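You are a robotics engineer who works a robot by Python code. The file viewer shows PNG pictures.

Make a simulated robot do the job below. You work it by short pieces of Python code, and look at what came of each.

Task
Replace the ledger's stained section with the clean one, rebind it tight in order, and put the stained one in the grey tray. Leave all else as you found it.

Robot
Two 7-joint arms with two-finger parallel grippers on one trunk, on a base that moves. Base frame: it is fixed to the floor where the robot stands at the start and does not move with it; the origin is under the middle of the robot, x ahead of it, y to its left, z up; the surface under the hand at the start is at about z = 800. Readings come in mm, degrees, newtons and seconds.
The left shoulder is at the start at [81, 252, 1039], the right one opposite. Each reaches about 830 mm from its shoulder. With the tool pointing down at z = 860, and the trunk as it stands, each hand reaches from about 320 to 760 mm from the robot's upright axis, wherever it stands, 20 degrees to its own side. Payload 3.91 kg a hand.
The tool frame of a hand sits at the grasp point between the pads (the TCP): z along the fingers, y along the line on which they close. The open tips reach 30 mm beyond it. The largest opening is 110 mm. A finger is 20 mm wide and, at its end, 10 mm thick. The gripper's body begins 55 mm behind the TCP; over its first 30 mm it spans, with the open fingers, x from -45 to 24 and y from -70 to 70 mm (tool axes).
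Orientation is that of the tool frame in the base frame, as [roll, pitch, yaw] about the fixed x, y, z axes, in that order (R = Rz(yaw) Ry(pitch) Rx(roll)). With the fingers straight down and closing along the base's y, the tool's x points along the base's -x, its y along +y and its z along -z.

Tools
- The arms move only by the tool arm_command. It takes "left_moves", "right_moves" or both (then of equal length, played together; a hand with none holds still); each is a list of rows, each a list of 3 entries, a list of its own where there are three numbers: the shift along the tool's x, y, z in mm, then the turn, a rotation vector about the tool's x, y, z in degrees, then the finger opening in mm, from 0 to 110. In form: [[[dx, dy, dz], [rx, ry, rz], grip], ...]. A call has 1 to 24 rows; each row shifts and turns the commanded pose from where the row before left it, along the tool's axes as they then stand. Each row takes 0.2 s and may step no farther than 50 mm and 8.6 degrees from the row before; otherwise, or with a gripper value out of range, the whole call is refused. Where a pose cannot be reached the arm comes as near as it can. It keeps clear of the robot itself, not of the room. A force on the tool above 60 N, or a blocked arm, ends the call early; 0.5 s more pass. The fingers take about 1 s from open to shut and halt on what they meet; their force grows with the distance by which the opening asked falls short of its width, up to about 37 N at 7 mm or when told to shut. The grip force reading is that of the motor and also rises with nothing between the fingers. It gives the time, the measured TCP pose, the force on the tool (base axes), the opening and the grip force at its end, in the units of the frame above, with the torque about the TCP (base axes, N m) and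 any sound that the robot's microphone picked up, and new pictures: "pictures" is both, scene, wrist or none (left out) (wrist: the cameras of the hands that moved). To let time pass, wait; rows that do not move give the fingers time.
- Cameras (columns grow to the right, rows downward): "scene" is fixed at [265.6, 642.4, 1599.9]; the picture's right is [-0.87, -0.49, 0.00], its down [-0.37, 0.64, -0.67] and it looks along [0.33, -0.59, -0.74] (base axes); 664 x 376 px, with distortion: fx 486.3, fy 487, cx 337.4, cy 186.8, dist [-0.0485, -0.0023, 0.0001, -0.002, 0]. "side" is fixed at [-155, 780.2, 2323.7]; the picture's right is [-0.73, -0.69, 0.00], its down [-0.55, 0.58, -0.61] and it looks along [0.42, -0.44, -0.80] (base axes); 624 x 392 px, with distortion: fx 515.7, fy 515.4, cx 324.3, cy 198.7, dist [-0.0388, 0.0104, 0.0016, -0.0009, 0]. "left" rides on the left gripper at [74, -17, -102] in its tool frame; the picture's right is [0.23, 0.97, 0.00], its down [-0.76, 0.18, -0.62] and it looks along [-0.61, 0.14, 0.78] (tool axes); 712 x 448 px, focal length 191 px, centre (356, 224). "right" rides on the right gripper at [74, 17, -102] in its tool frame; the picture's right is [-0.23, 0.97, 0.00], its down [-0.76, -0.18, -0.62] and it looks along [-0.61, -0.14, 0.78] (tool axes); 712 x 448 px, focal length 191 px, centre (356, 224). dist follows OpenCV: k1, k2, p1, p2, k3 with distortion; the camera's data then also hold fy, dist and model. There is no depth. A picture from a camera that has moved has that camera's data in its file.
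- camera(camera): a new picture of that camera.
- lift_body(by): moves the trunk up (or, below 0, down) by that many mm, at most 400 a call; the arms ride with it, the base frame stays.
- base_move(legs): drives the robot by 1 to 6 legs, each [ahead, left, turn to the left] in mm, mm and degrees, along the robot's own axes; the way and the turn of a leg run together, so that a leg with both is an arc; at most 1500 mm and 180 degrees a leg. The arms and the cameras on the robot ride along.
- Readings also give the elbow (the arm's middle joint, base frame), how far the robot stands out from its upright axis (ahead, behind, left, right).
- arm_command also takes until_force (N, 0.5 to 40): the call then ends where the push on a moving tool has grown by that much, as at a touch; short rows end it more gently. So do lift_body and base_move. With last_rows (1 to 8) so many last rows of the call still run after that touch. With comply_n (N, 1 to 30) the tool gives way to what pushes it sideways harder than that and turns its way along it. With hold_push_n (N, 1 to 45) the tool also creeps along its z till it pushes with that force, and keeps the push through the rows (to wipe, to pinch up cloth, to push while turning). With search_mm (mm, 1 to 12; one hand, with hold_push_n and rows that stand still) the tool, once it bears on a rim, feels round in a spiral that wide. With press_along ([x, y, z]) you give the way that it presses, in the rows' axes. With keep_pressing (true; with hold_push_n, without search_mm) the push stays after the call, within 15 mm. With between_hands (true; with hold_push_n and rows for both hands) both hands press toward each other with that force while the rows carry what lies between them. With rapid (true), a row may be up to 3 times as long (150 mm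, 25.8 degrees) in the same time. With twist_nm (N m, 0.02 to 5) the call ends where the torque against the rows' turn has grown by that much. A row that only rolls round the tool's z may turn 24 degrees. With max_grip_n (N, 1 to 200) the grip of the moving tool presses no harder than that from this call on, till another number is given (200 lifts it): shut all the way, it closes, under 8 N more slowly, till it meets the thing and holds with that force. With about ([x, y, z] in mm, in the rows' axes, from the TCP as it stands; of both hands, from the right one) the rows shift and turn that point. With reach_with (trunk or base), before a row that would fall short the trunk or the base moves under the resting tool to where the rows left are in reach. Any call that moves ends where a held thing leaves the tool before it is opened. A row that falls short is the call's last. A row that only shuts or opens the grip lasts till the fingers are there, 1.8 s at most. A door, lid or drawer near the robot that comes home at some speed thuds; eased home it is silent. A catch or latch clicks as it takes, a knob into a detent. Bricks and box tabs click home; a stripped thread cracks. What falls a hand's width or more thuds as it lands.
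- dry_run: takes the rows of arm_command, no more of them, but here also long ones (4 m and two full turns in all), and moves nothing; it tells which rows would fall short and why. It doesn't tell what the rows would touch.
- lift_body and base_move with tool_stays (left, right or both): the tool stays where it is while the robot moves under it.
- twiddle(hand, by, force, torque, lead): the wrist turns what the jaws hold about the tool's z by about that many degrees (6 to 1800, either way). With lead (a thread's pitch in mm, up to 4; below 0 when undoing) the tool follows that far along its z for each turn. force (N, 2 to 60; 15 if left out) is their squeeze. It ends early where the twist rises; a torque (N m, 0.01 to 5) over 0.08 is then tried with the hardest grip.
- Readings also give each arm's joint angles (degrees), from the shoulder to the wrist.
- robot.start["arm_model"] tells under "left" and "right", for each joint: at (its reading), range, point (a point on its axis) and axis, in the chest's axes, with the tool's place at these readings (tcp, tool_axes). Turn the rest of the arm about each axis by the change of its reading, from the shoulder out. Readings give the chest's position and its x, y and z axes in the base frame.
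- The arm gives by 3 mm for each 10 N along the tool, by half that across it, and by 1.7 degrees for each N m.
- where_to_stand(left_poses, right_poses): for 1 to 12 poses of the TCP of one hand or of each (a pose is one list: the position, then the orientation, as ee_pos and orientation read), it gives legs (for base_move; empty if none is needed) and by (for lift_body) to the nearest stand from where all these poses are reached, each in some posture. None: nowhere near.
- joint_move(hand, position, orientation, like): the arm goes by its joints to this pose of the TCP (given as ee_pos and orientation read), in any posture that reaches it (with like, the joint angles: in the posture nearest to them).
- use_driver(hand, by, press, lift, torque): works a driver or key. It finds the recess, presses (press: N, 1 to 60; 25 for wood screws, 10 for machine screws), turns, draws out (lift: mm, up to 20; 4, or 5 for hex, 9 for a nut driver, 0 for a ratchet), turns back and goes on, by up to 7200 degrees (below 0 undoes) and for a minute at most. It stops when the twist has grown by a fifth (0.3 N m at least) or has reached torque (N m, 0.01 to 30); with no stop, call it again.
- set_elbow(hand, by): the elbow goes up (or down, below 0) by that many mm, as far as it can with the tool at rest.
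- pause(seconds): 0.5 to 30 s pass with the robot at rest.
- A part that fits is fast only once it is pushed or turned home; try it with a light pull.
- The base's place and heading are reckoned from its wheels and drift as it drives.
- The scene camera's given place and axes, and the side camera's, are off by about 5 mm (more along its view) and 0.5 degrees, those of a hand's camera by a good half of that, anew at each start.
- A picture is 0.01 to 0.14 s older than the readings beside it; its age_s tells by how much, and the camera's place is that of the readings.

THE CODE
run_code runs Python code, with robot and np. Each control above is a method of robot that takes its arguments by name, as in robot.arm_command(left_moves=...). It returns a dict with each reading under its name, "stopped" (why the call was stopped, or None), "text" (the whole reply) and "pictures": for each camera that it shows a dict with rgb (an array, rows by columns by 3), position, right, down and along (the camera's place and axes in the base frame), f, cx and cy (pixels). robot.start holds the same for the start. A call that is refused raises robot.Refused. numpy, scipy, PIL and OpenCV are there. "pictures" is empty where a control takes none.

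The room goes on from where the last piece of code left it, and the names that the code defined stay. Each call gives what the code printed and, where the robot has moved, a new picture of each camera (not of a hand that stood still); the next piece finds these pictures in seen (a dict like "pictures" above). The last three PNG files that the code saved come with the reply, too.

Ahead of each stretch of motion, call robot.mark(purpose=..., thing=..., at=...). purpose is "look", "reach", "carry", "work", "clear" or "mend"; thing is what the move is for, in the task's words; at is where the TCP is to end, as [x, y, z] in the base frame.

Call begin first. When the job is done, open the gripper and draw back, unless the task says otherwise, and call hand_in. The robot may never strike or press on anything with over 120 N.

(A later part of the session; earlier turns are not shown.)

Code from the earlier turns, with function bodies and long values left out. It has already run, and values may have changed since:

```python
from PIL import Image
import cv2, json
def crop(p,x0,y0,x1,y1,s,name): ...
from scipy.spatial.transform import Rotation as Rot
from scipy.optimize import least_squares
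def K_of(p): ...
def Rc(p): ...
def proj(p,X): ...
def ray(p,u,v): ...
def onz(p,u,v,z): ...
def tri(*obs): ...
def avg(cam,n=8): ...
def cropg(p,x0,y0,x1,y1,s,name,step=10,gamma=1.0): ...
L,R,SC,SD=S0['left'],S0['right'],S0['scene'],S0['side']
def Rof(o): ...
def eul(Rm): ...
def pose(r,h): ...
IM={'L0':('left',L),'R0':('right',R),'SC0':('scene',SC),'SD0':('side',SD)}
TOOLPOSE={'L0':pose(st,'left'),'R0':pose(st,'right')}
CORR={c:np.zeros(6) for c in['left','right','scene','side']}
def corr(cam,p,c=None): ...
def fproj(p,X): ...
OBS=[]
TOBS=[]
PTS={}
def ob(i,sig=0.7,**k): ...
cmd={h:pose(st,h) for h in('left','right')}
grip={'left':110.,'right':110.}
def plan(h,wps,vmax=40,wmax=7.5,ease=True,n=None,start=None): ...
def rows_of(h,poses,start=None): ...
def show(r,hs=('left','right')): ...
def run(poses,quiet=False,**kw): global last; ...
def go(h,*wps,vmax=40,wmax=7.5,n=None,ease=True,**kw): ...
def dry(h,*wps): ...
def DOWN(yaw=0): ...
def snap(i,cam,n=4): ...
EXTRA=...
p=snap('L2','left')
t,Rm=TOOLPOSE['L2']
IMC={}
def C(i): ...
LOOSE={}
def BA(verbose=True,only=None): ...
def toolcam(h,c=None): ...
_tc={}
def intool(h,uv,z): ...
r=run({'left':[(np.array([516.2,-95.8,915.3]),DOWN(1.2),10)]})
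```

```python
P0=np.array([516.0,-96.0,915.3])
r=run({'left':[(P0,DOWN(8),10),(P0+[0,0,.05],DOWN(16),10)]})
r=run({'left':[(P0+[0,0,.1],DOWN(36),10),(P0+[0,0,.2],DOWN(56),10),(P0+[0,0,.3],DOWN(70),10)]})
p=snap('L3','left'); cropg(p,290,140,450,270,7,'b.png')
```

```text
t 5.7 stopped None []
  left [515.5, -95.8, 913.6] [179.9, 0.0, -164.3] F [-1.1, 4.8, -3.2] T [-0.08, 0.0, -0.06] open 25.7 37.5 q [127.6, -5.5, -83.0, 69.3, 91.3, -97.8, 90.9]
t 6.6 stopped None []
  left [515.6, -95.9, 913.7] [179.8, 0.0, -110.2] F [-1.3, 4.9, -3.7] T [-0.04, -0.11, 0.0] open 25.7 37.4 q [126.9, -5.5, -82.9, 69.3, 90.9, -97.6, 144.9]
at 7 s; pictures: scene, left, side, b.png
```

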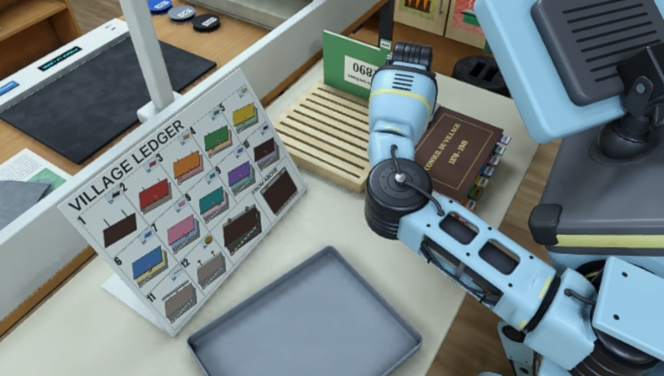

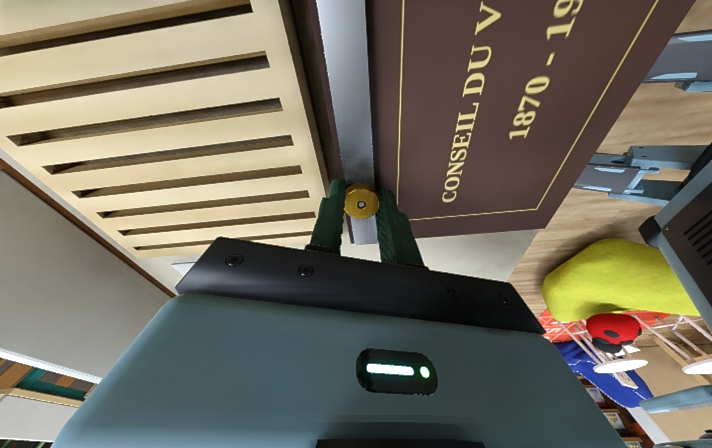

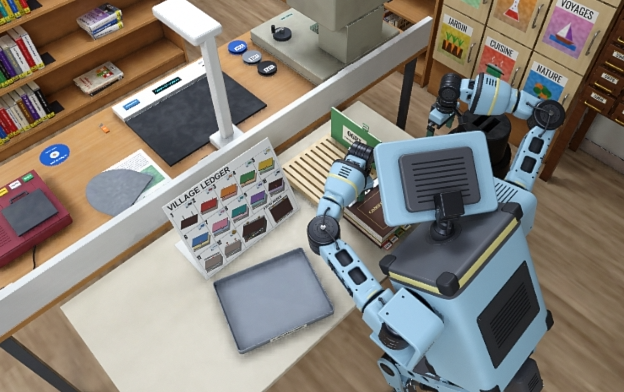

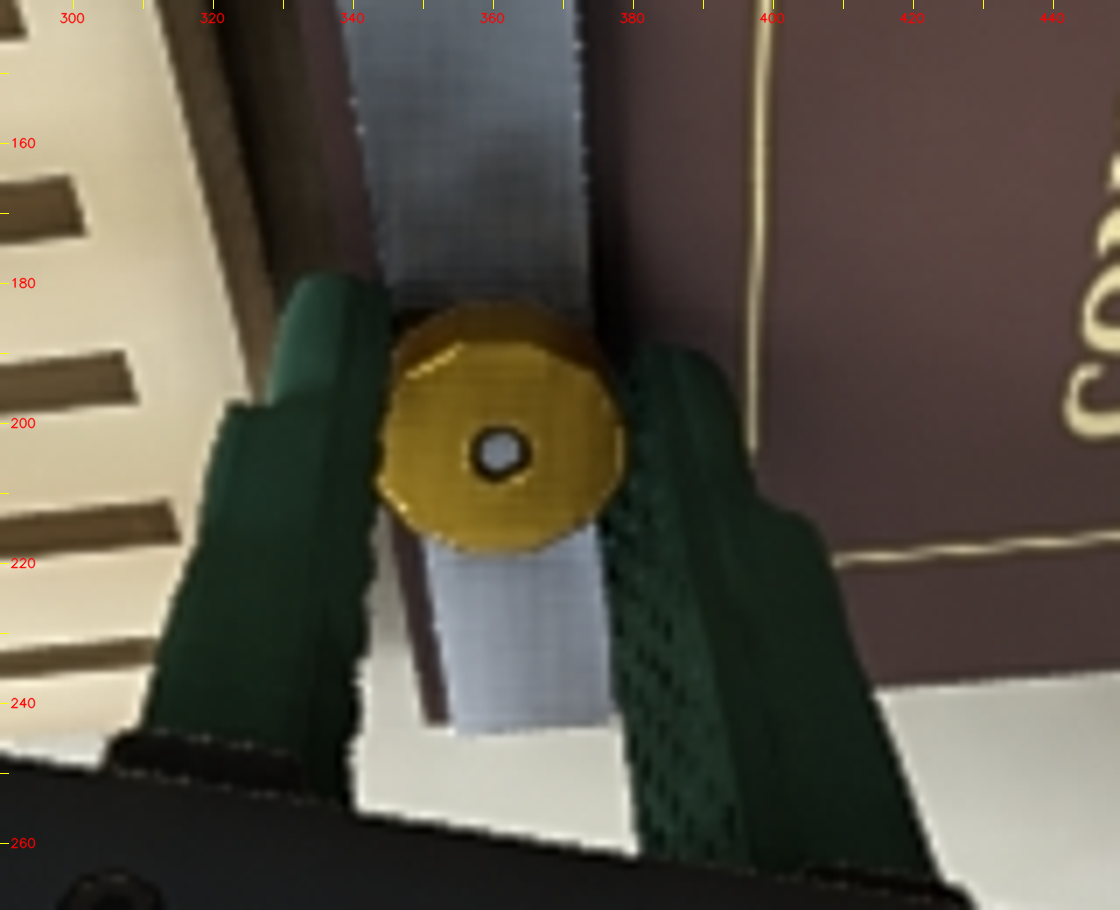

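```python
cropg(IM['L3'][1],430,0,712,250,4,'a.png')
r=robot.twiddle(hand='left',by=-720,force=15,lead=-1.0); last=r
print(r['text'])
cmd['left']=pose(r,'left'); grip['left']=r['left_opening']
p=snap('L4','left'); cropg(p,290,140,450,270,7,'b.png')
```

```text
t: 80.5
left_ee_pos: [516.1, -96.3, 915.4]
left_orientation: [-179.8, -0.3, -108.8]
left_wrist_force: [-0.1, 0.4, -0.5]
left_mean force: [-0.13, -0.26, 0.0]
left_torque: [-0.04, -0.03, 0.02]
left_opening: 61.4
left_grip_force: 0.0
left_joint angles: [111.3, -11.4, -58.4, 68.9, 64.2, -115.6, 142.0]
left_elbow: [397.7, 159.9, 984.3]
right_ee_pos: [430.3, -415.7, 1043.3]
right_orientation: [-179.9, 0.0, -179.9]
right_wrist_force: [-0.4, -0.1, -0.2]
right_mean force: [-0.04, -0.12, -0.26]
right_torque: [-0.02, 0.0, 0.01]
right_opening: 109.9
right_grip_force: 0.0
right_joint angles: [21.1, 119.9, 26.7, 106.3, 121.3, -92.3, 27.3]
right_elbow: [147.9, -534.8, 1204.5]
trunk travel left (down, up): [-299.0, 215.0]
robot x, y, heading: [-3.1, 0.3, -0.1]
stands out: [577.0, 316.0, 317.0, 613.0]
chest position: [64.6, 0.2, 1048.6]
chest axes: [[0.832, 0.0, -0.5548], [0.0, 1.0, 0.0], [0.5548, 0.0, 0.832]]
fingers rolled: -720.0
strokes: 7
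at 80 s; pictures: scene, left, side, a.png, b.png
```

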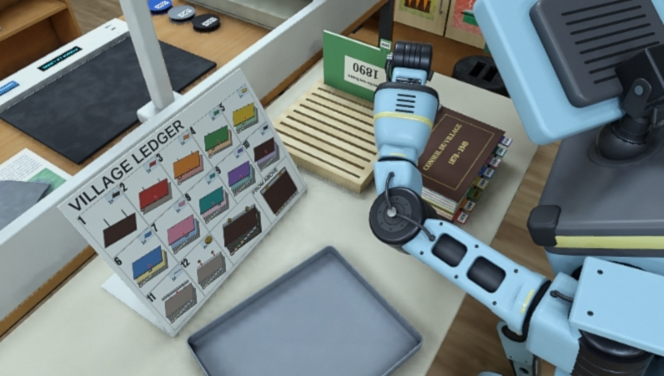

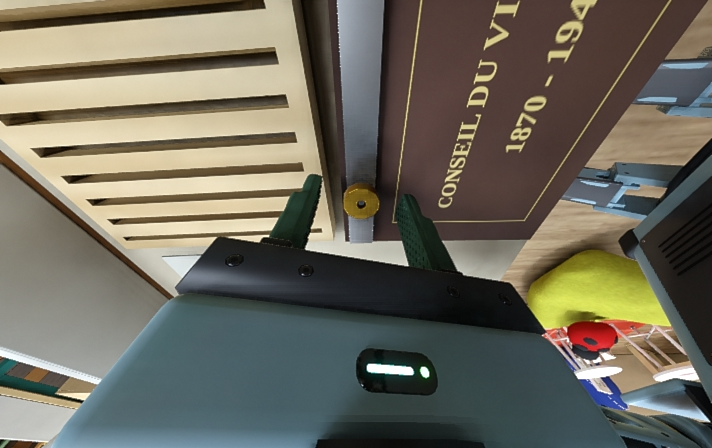

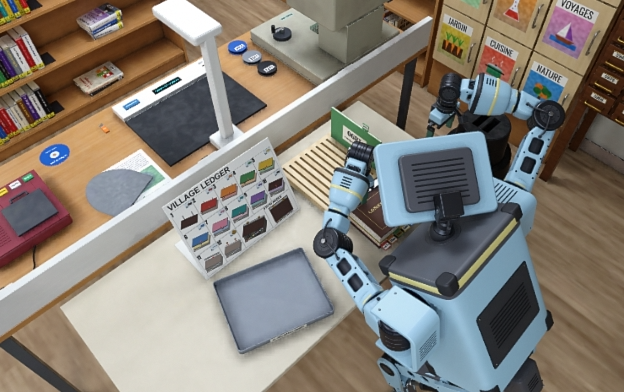

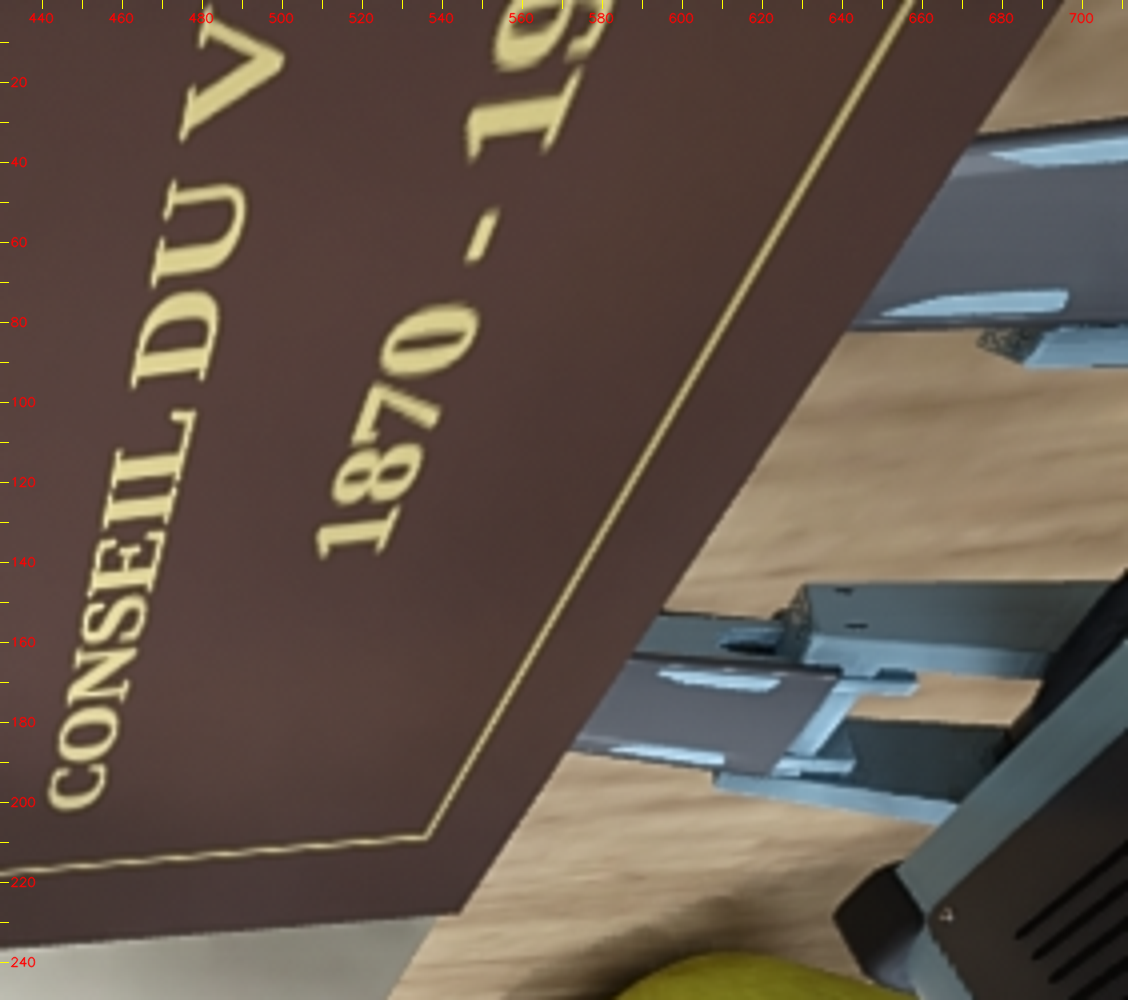

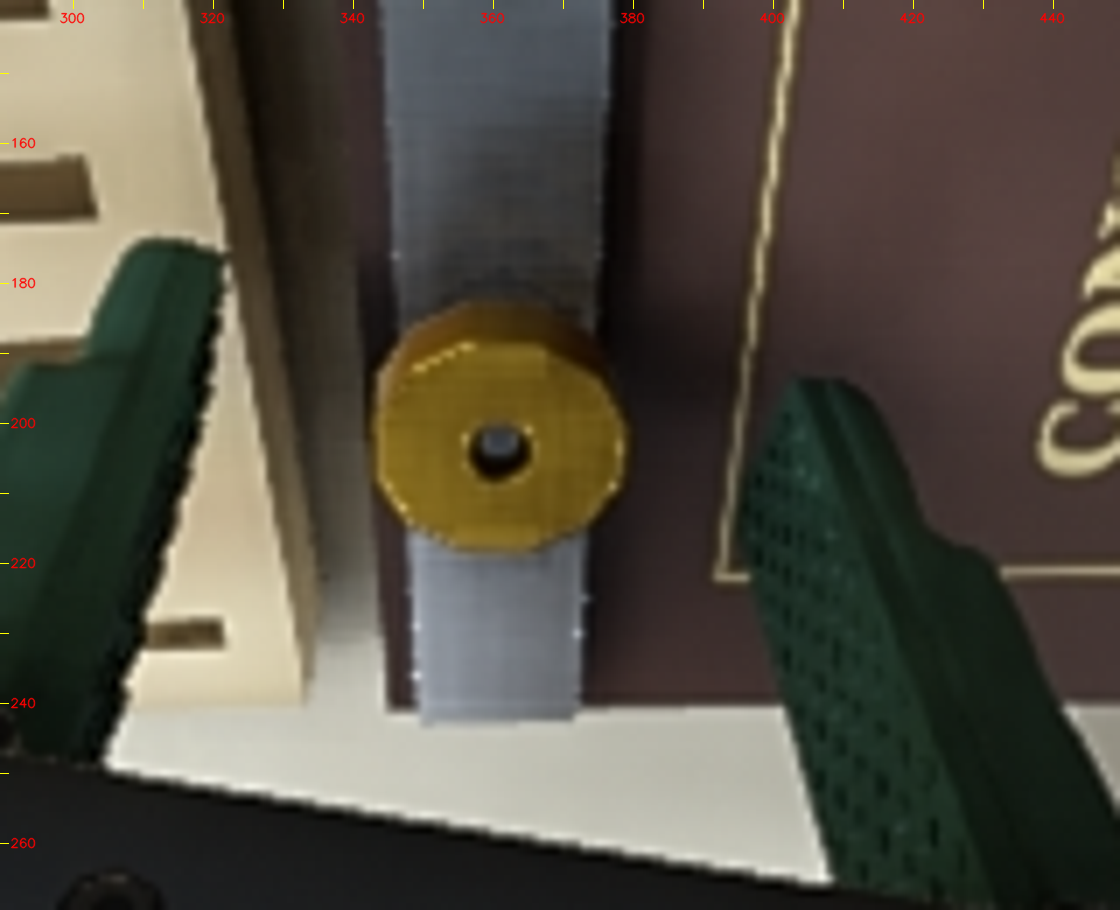

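```python
p=snap('R1','right'); s1=avg('scene',4)
cropg(p,400,0,712,330,3.4,'a.png')
d=np.hstack([SC['rgb'][90:235,400:525],s1['rgb'][90:235,400:525]]); Image.fromarray(d).resize((1250,725),Image.BICUBIC).save('b.png')
for i in('L3','L4'):
    print(i,eul(Rc(IM[i][1]).T),IM[i][1]['position'],proj(C(i),[PTS[n] for n in['nutL','gFL','gNL','cNL','barLn','barLf','rackNL']]).tolist())
cropg(IM['L4'][1],430,0,712,250,4,'c.png')
q=toolcam('left')
for uv in [(216,237),(176,287),(180,293),(545,333),(530,290)]:
    d=ray(q,*uv);o=q['position'];print(uv,[o+d*(x-o[0])/d[0] for x in(24,22,15,10)])
```

```text
L3 [141.5  -0.2 173. ] [ 507.2 -172.  1017.5] [[360.29517007985737, 204.23734026480233], [394.3576743837084, 221.9121831272278], [529.3041300594382, 212.77728103454172], [536.5886101822141, 232.32838946809704], [374.8354575419213, 243.13680830925904], [352.6294313546833, 245.13469481529995], [333.57834825117993, 240.28876938044746]]
L4 [141.7   0.  174.5] [ 509.9 -172.2 1019.6] [[361.9217319136655, 203.4316850973147], [394.45853908613094, 222.02061671415734], [526.580580685126, 215.91964908630018], [533.1823552724902, 235.3527344908843], [374.6245909702275, 242.68232937212437], [352.5548329627574, 244.22559950341252], [332.9554335087591, 239.42948519891695]]
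(216, 237) [array([ 24. , -54.5, -57. ]), array([ 22. , -55.9, -55.3]), array([ 15. , -60.7, -49. ]), array([ 10. , -64. , -44.5])]
(176, 287) [array([ 24. , -54.1, -74.9]), array([ 22. , -55.4, -73.8]), array([ 15. , -60.1, -70. ]), array([ 10. , -63.5, -67.4])]
(180, 293) [array([ 24. , -52.3, -76.2]), array([ 22. , -53.6, -75.2]), array([ 15. , -58. , -71.6]), array([ 10. , -61.2, -69.1])]
(545, 333) [array([ 24. ,  52.5, -75.6]), array([ 22. ,  55.4, -74.6]), array([ 15. ,  65.7, -70.9]), array([ 10. ,  73. , -68.3])]
(530, 290) [array([ 24. ,  60.6, -59.2]), array([ 22. ,  63.9, -57.5]), array([ 15. ,  75.3, -51.5]), array([ 10. ,  83.4, -47.3])]
at 80 s; pictures: a.png, b.png, c.png
```

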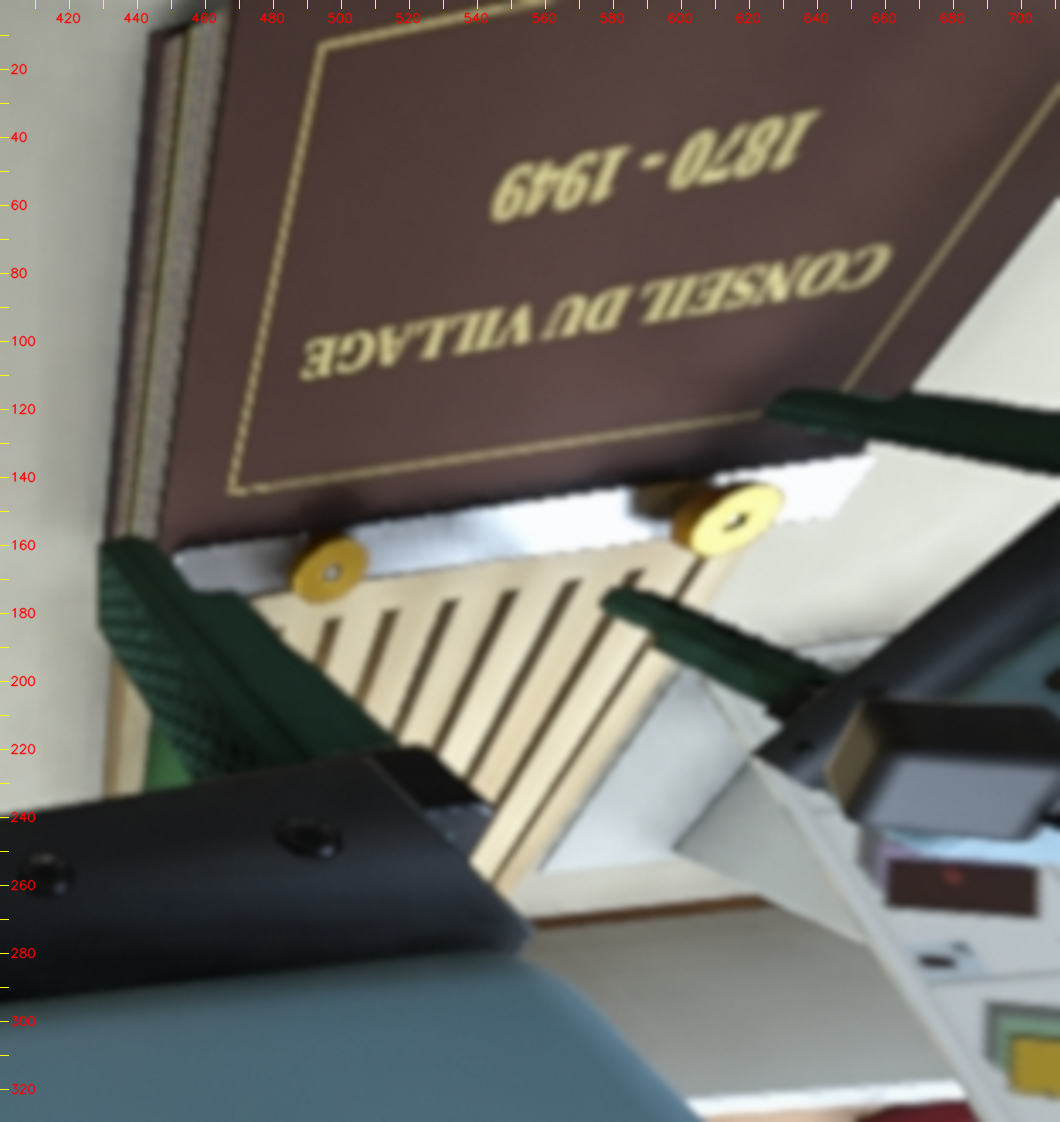

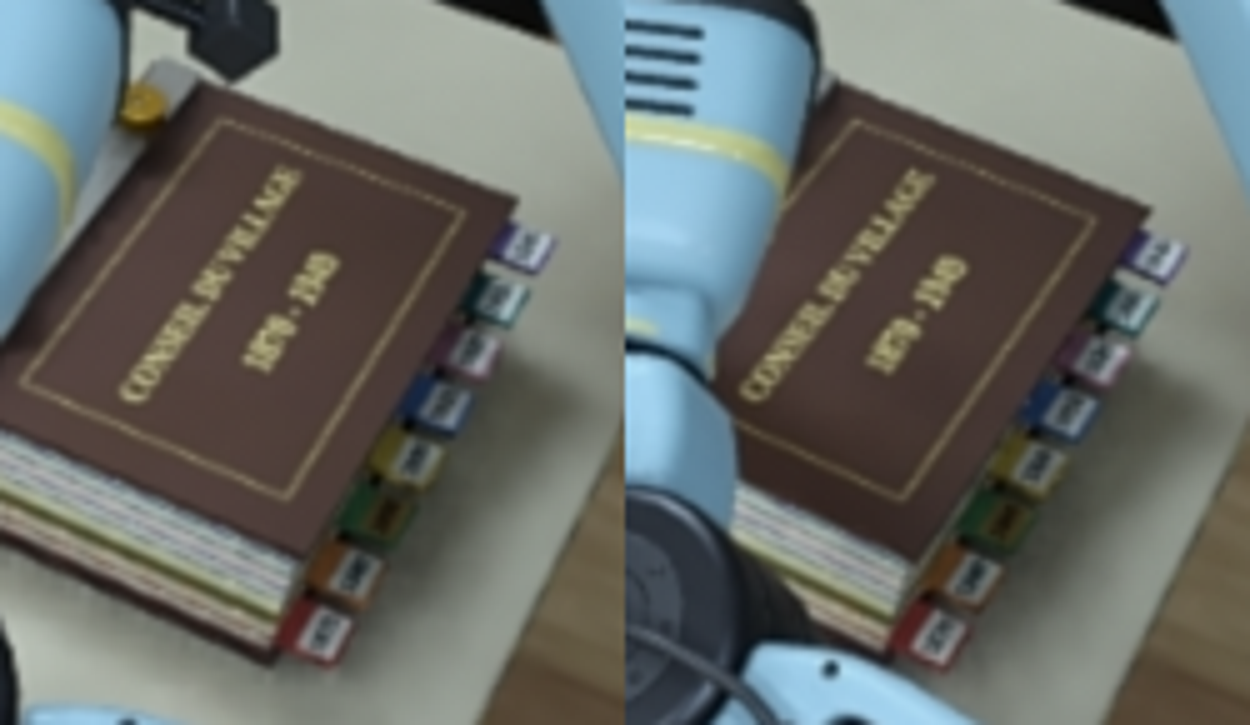

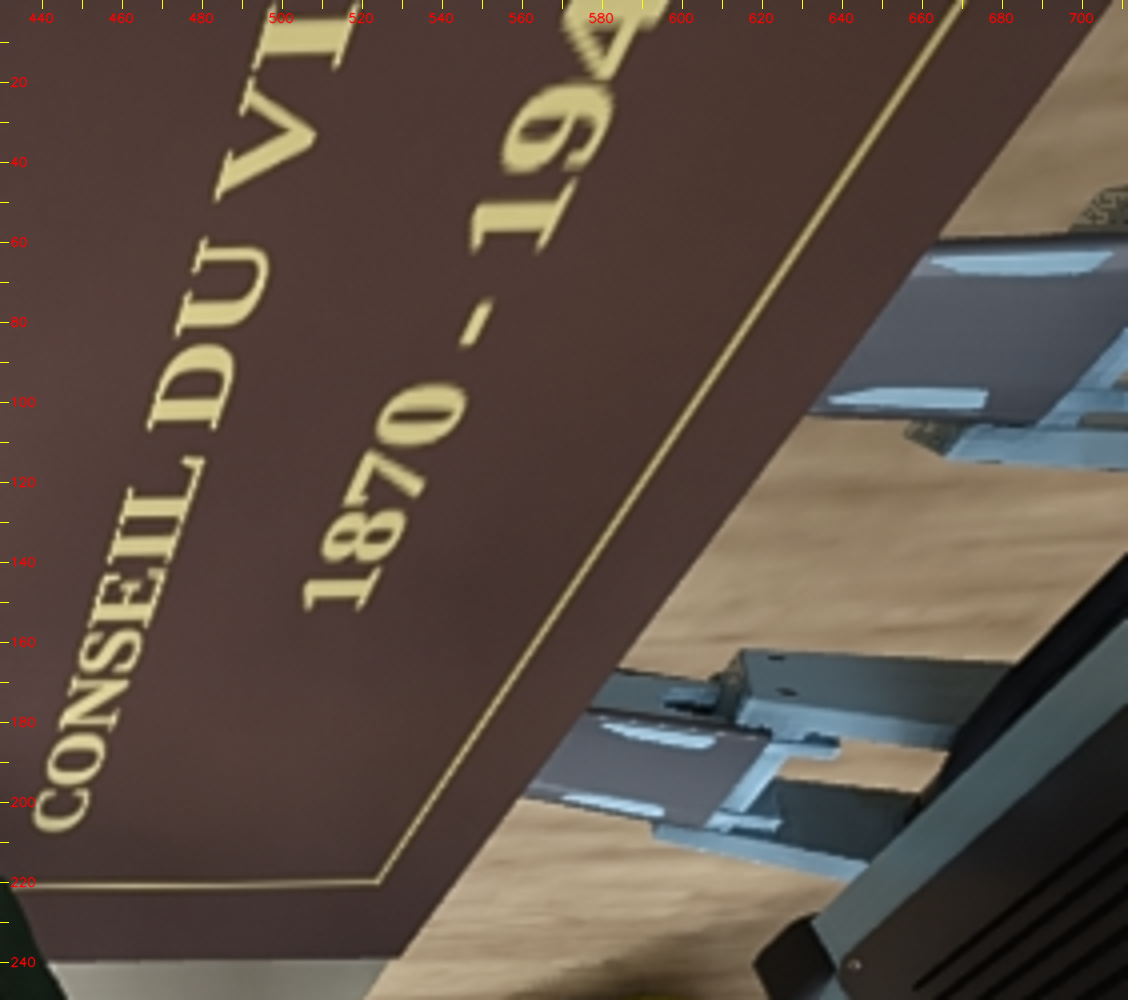

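```python
def ortho(i,z,x0,x1,y0,y1,s=3,name=None,img=None,grid=20):
    q=C(i) if isinstance(i,str) else i
    xs=np.arange(x1,x0,-1/s); ys=np.arange(y1,y0,-1/s)
    X,Y=np.meshgrid(xs,ys,indexing='ij'); P_=np.c_[X.ravel(),Y.ravel(),np.full(X.size,z)]
    uv=fproj(q,P_).astype(np.float32); front=((P_-q['position'])@q['along'])>1; uv[~front]=-100
    o=cv2.remap(q['rgb'] if img is None else img,uv[:,0].reshape(X.shape),uv[:,1].reshape(X.shape),cv2.INTER_CUBIC)
    o=o.copy()
    if grid:
        for x in range(int(np.ceil(x0/grid))*grid,int(x1),grid):
            r_=int((x1-x)*s); cv2.line(o,(0,r_),(10,r_),(255,255,0),1); cv2.putText(o,str(x),(12,r_+4),cv2.FONT_HERSHEY_SIMPLEX,0.4,(255,0,0),1,cv2.LINE_AA)
            for y in range(int(np.ceil(y0/grid))*grid,int(y1),grid): cv2.circle(o,(int((y1-y)*s),r_),1,(0,255,255),-1)
        for y in range(int(np.ceil(y0/grid))*grid,int(y1),grid):
            c_=int((y1-y)*s); cv2.line(o,(c_,0),(c_,10),(255,255,0),1); cv2.putText(o,str(y),(c_-14,22),cv2.FONT_HERSHEY_SIMPLEX,0.4,(255,0,0),1,cv2.LINE_AA)
    if name: Image.fromarray(o).save(name)
    return o
a=[ortho(i,829.7,550,850,-230,10,2) for i in('L2','L3','L4')]
Image.fromarray(np.hstack(a)).save('a.png')
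a=[ortho(i,874.6,330,540,-300,-10,2) for i in('L2','L3','L4','R0','R1','SC0')]
Image.fromarray(np.vstack([np.hstack(a[:2]),np.hstack(a[2:4]),np.hstack(a[4:])])).save('b.png')
```

```text
at 80 s; pictures: a.png, b.png
```

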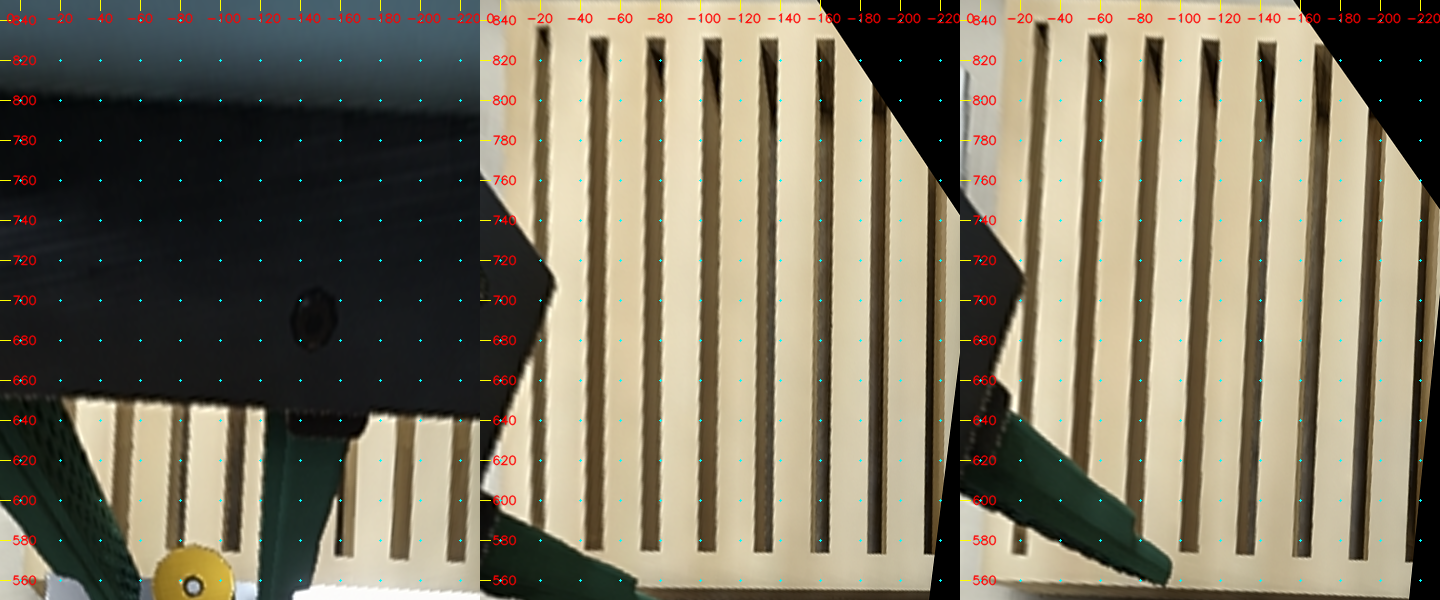

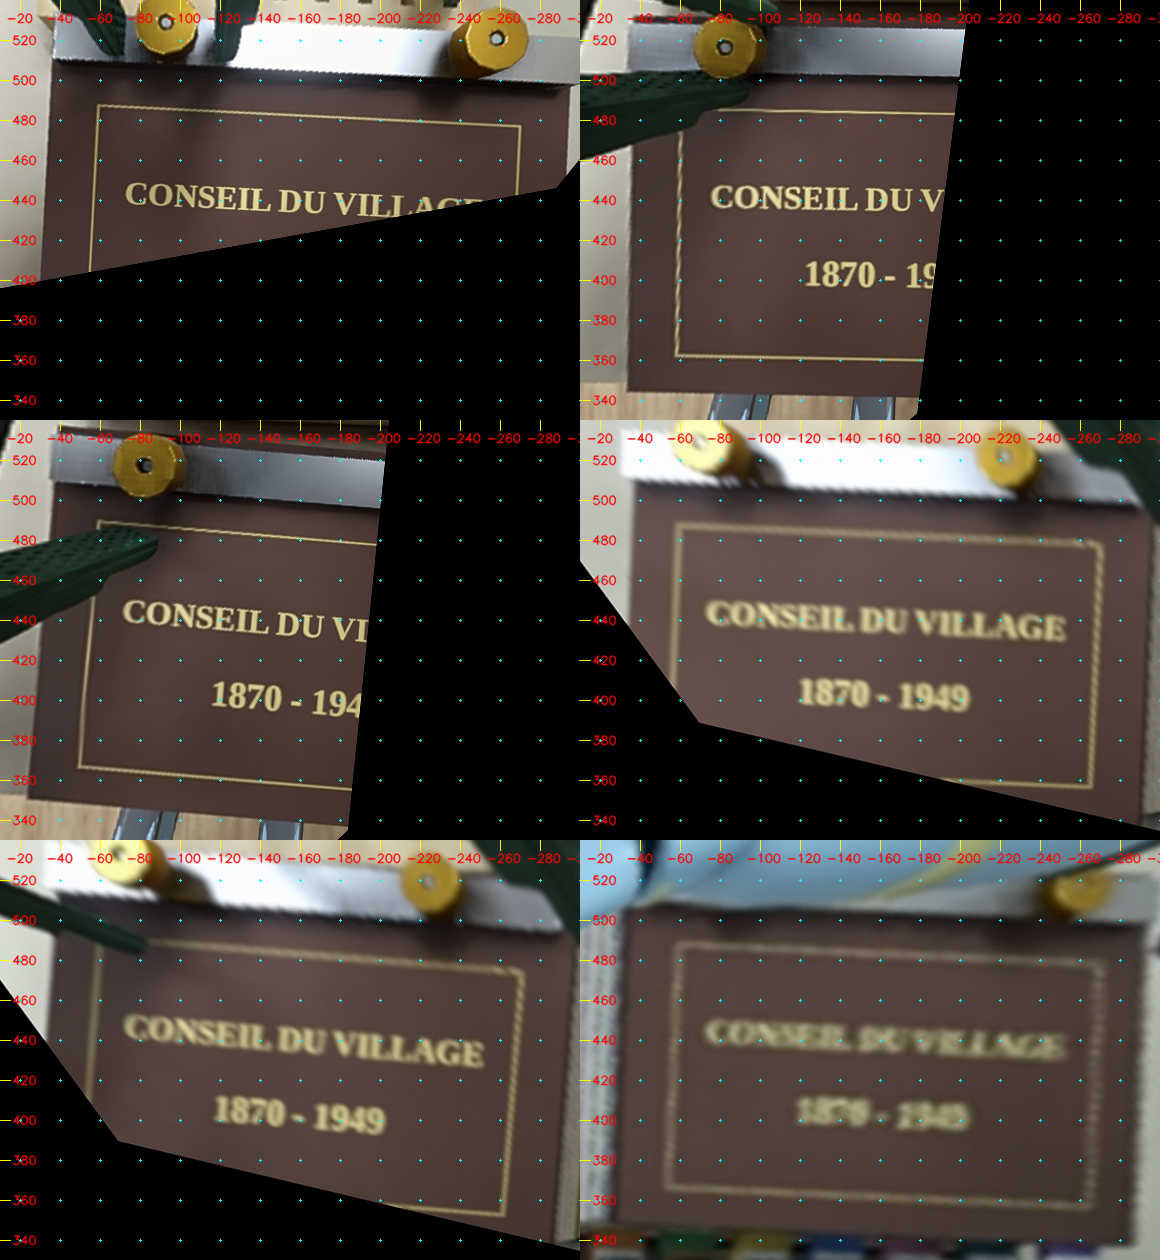

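```python
def rollrows(total,g,dz=0.0,step=24):
    n=int(np.ceil(abs(total)/step+0.8)); w=np.ones(n)
    if n>=3: w[0]=w[-1]=0.6
    w=w/w.sum()
    return [[[0,0,float(dz*x)],[0,0,float(total*x)],g] for x in w]
print(robot.dry_run(left_moves=rollrows(300,36,-3))['text'])
print(robot.dry_run(left_moves=rollrows(270,36,-3))['text'])
print(max(r_[1][2] for r_ in rollrows(300,36)),len(rollrows(300,36)))
```

```text
every row is in reach
every row is in reach
22.727272727272727 14
at 80 s; pictures: scene, side
```

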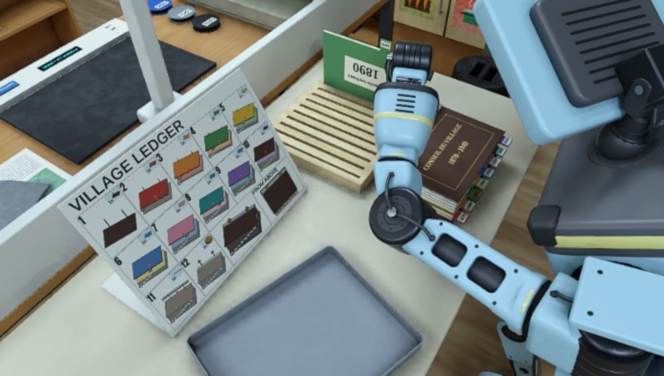

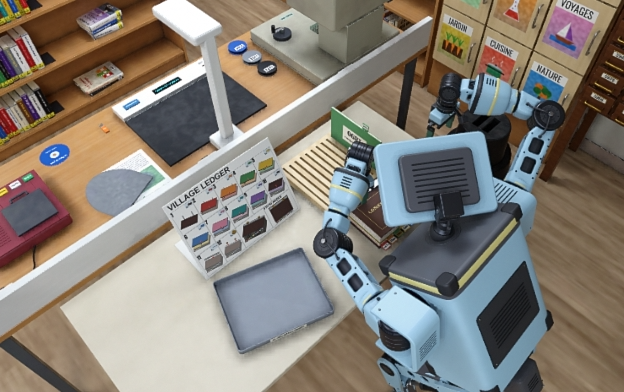

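```python
def raw(h,rows,quiet=False,**kw):
    global last
    r=robot.arm_command(**{h+'_moves':rows},**kw); last=r
    p,Rm=cmd[h]
    for d,w,g in rows:
        p=p+Rm@np.array(d,float); Rm=Rm@Rot.from_rotvec(np.radians(w)).as_matrix()
    cmd[h]=(p,Rm); grip[h]=rows[-1][2]
    if r['stopped'] or any(x in kw for x in('hold_push_n','comply_n')): cmd[h]=pose(r,h)
    if not quiet: show(r,[h]); print('   mean',r.get(h+'_mean force'),'elbow',r[h+'_elbow'])
    return r
def still(g,n=1): return [[[0,0,0],[0,0,0],g] for _ in range(n)]
rows=rollrows(300,38); rows[0][0]=[0,0,-2.5]; rows[0][2]=50
r=raw('left',rows)
r=raw('left',still(21)+rollrows(-300,21,-1.8)+still(21,3))
p=snap('L5','left',2); cropg(p,290,140,450,270,7,'b.png')
```

```text
Traceback (most recent call last):
  File "code17", line 14, in <module>
    r=raw('left',rows)
  File "code17", line 4, in raw
    r=robot.arm_command(**{h+'_moves':rows},**kw); last=r
Refused: row 1 steps farther than a row can; nothing moved
at 80 s; pictures: scene, side
```

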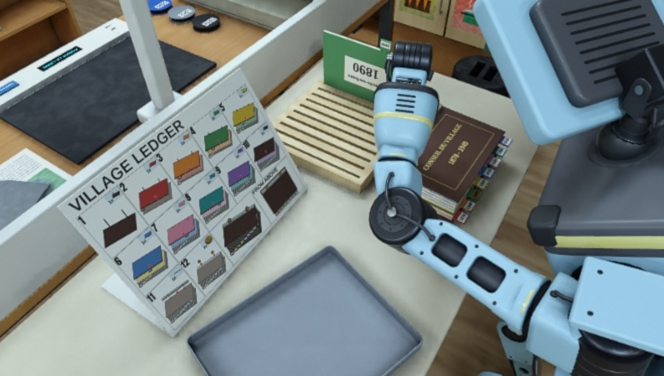

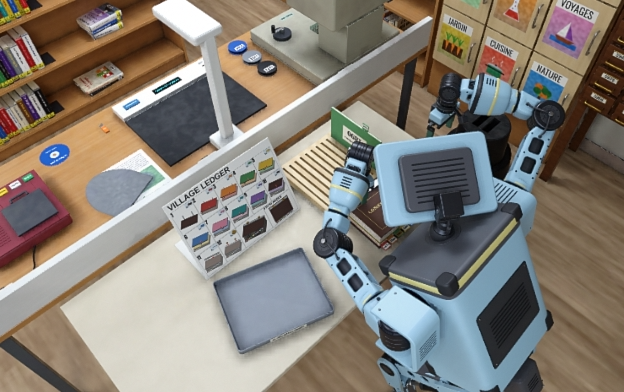

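```python
rows=[[[0,0,-2.5],[0,0,8],50]]+rollrows(292,38)
r=raw('left',rows)
r=raw('left',still(21)+rollrows(-300,21,-1.8)+still(21,3))
p=snap('L5','left',2); cropg(p,290,140,450,270,7,'b.png')
```

```text
t 83.6 stopped None []
  left [516.4, -96.8, 918.4] [179.8, 0.1, -48.6] F [-0.9, 0.0, 0.3] T [0.0, -0.04, -0.03] open 37.8 0.0 q [125.6, -6.3, -79.1, 68.3, 87.9, -100.7, -154.0]
   mean None elbow [406.9, 186.5, 1052.5]
t 87.6 stopped None []
  left [515.4, -98.1, 919.0] [-179.7, -0.3, -108.4] F [1.4, -3.4, 1.7] T [-0.03, -0.01, -0.04] open 24.4 17.1 q [122.4, -6.5, -75.3, 69.1, 83.5, -103.1, 146.3]
   mean [1.76, -3.55, -0.44] elbow [409.7, 186.3, 1040.5]
at 88 s; pictures: scene, left, side, b.png
```

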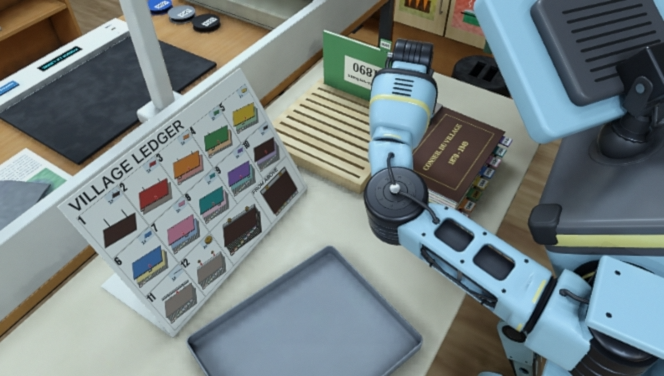

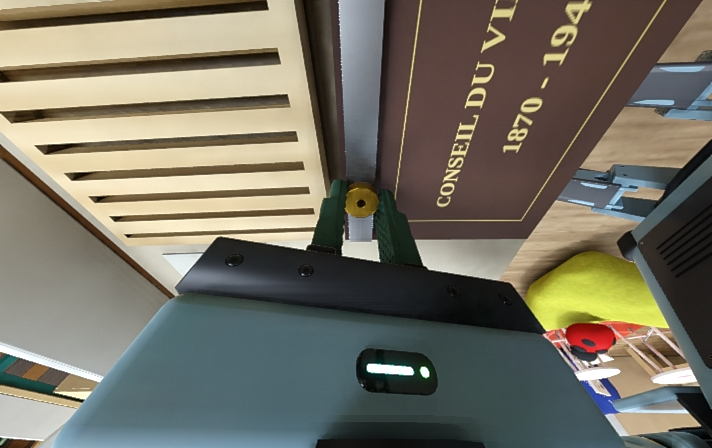

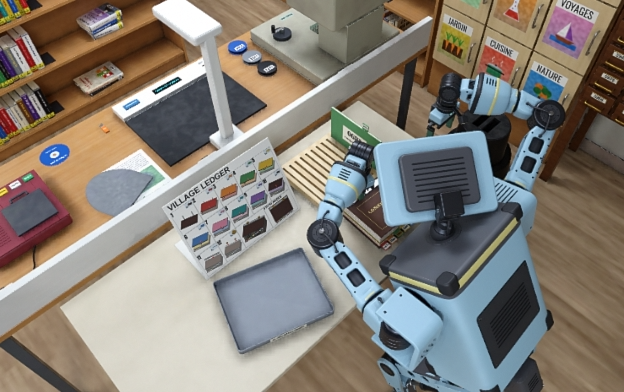

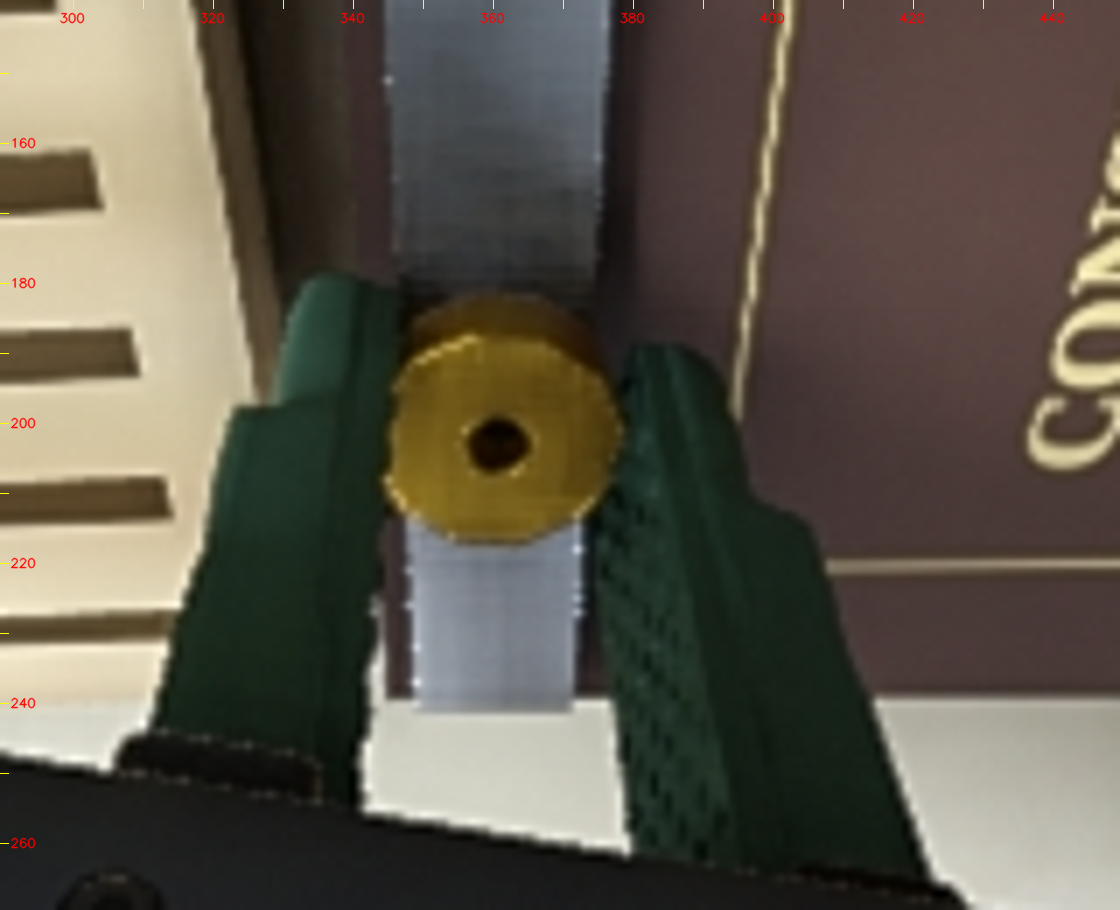

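```python
def bshift(h,d): return (cmd[h][1].T@np.array(d,float)).tolist()
r=raw('left',[[bshift('left',[0.25,-0.5,1.6]),[0,0,0],21]]+still(21,3))
p=snap('L5','left',2); pr=snap('R2','right',3); cropg(pr,560,100,680,200,9,'b.png')
```

```text
t 89.0 stopped None []
  left [515.5, -98.1, 919.0] [-179.8, -0.3, -108.7] F [-1.7, -0.1, -5.0] T [-0.03, -0.05, 0.02] open 24.4 17.2 q [122.5, -6.6, -75.2, 69.1, 83.5, -103.1, 146.0]
   mean [-0.96, -0.38, -1.08] elbow [407.2, 184.1, 1037.5]
at 89 s; pictures: scene, side, b.png
```

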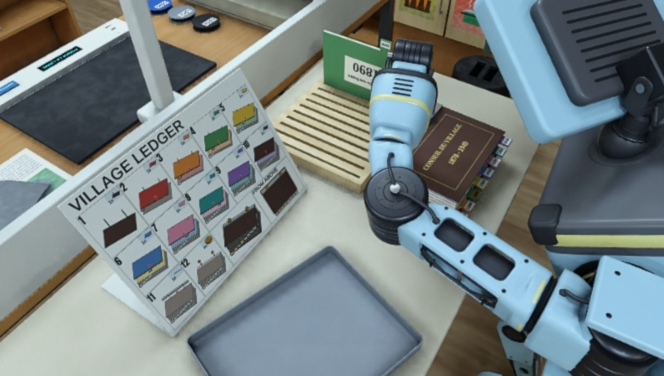

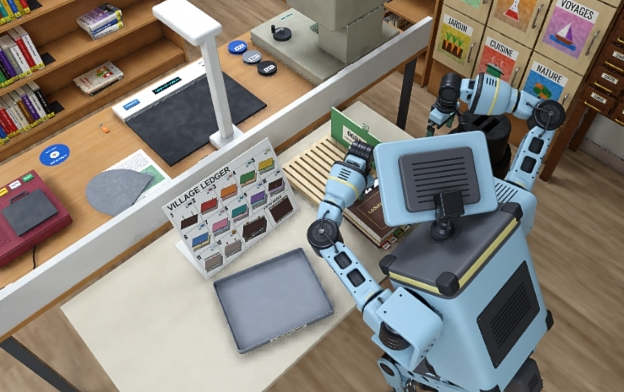

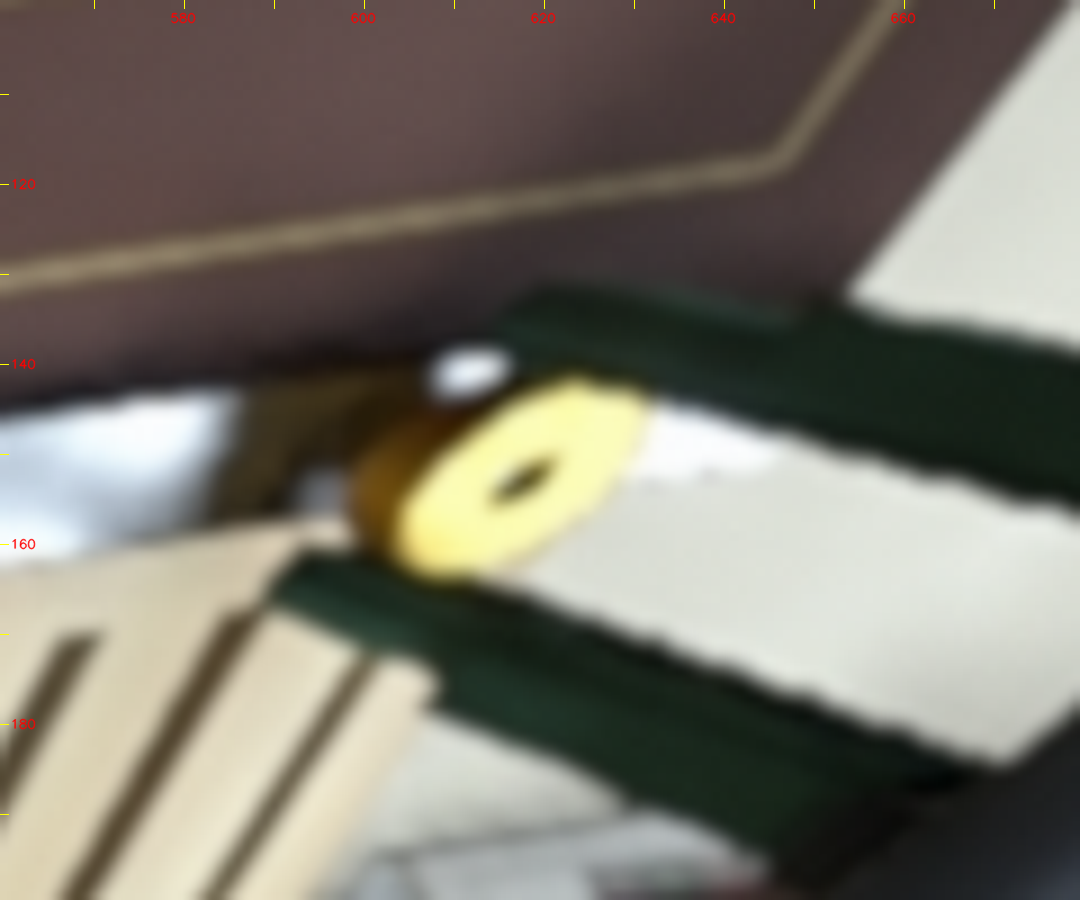

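```python
def undo_cycle(h,ang=300,feed=1.0,pull=1.6,go_=37,gc=20,corr_xy=(0,0),down=None):
    down=pull if down is None else down
    rows=still(go_)+rollrows(ang,go_,down)
    rows[1][0]=(np.array(rows[1][0])+bshift(h,[corr_xy[0],corr_xy[1],0])).tolist()
    raw(h,rows,quiet=True)
    r=raw(h,still(gc)+rollrows(-ang,gc,-(feed+pull))+still(gc,2),quiet=True)
    print(r['t'],r['stopped'],r[h+'_ee_pos'],'F',r[h+'_wrist_force'],'mean',r.get(h+'_mean force'),'T',r[h+'_torque'],r[h+'_opening'],r[h+'_grip_force'],r[h+'_joint angles'][5:])
    return r
for k in range(3):
    r=undo_cycle('left',down=2.2 if k==0 else None)
    if r['stopped'] or r['left_wrist_force'][2]>-2.2 or np.hypot(*r['left_wrist_force'][:2])>6: break
p=snap('L5','left',2); pr=snap('R2','right',3); cropg(pr,560,100,680,200,9,'b.png'); cropg(p,290,140,450,270,7,'a.png')
```

```text
97.5 None [516.2, -97.9, 919.3] F [-3.9, -0.3, -3.3] mean [-2.12, -1.04, -3.43] T [-0.01, -0.05, -0.04] 25.5 28.8 [-101.0, 146.3]
105.4 None [517.9, -95.7, 922.2] F [-1.5, -0.4, -0.3] mean [-0.46, -0.59, -0.3] T [0.0, 0.06, -0.02] 25.7 29.0 [-101.5, 146.2]
at 105 s; pictures: scene, left, side, b.png, a.png
```

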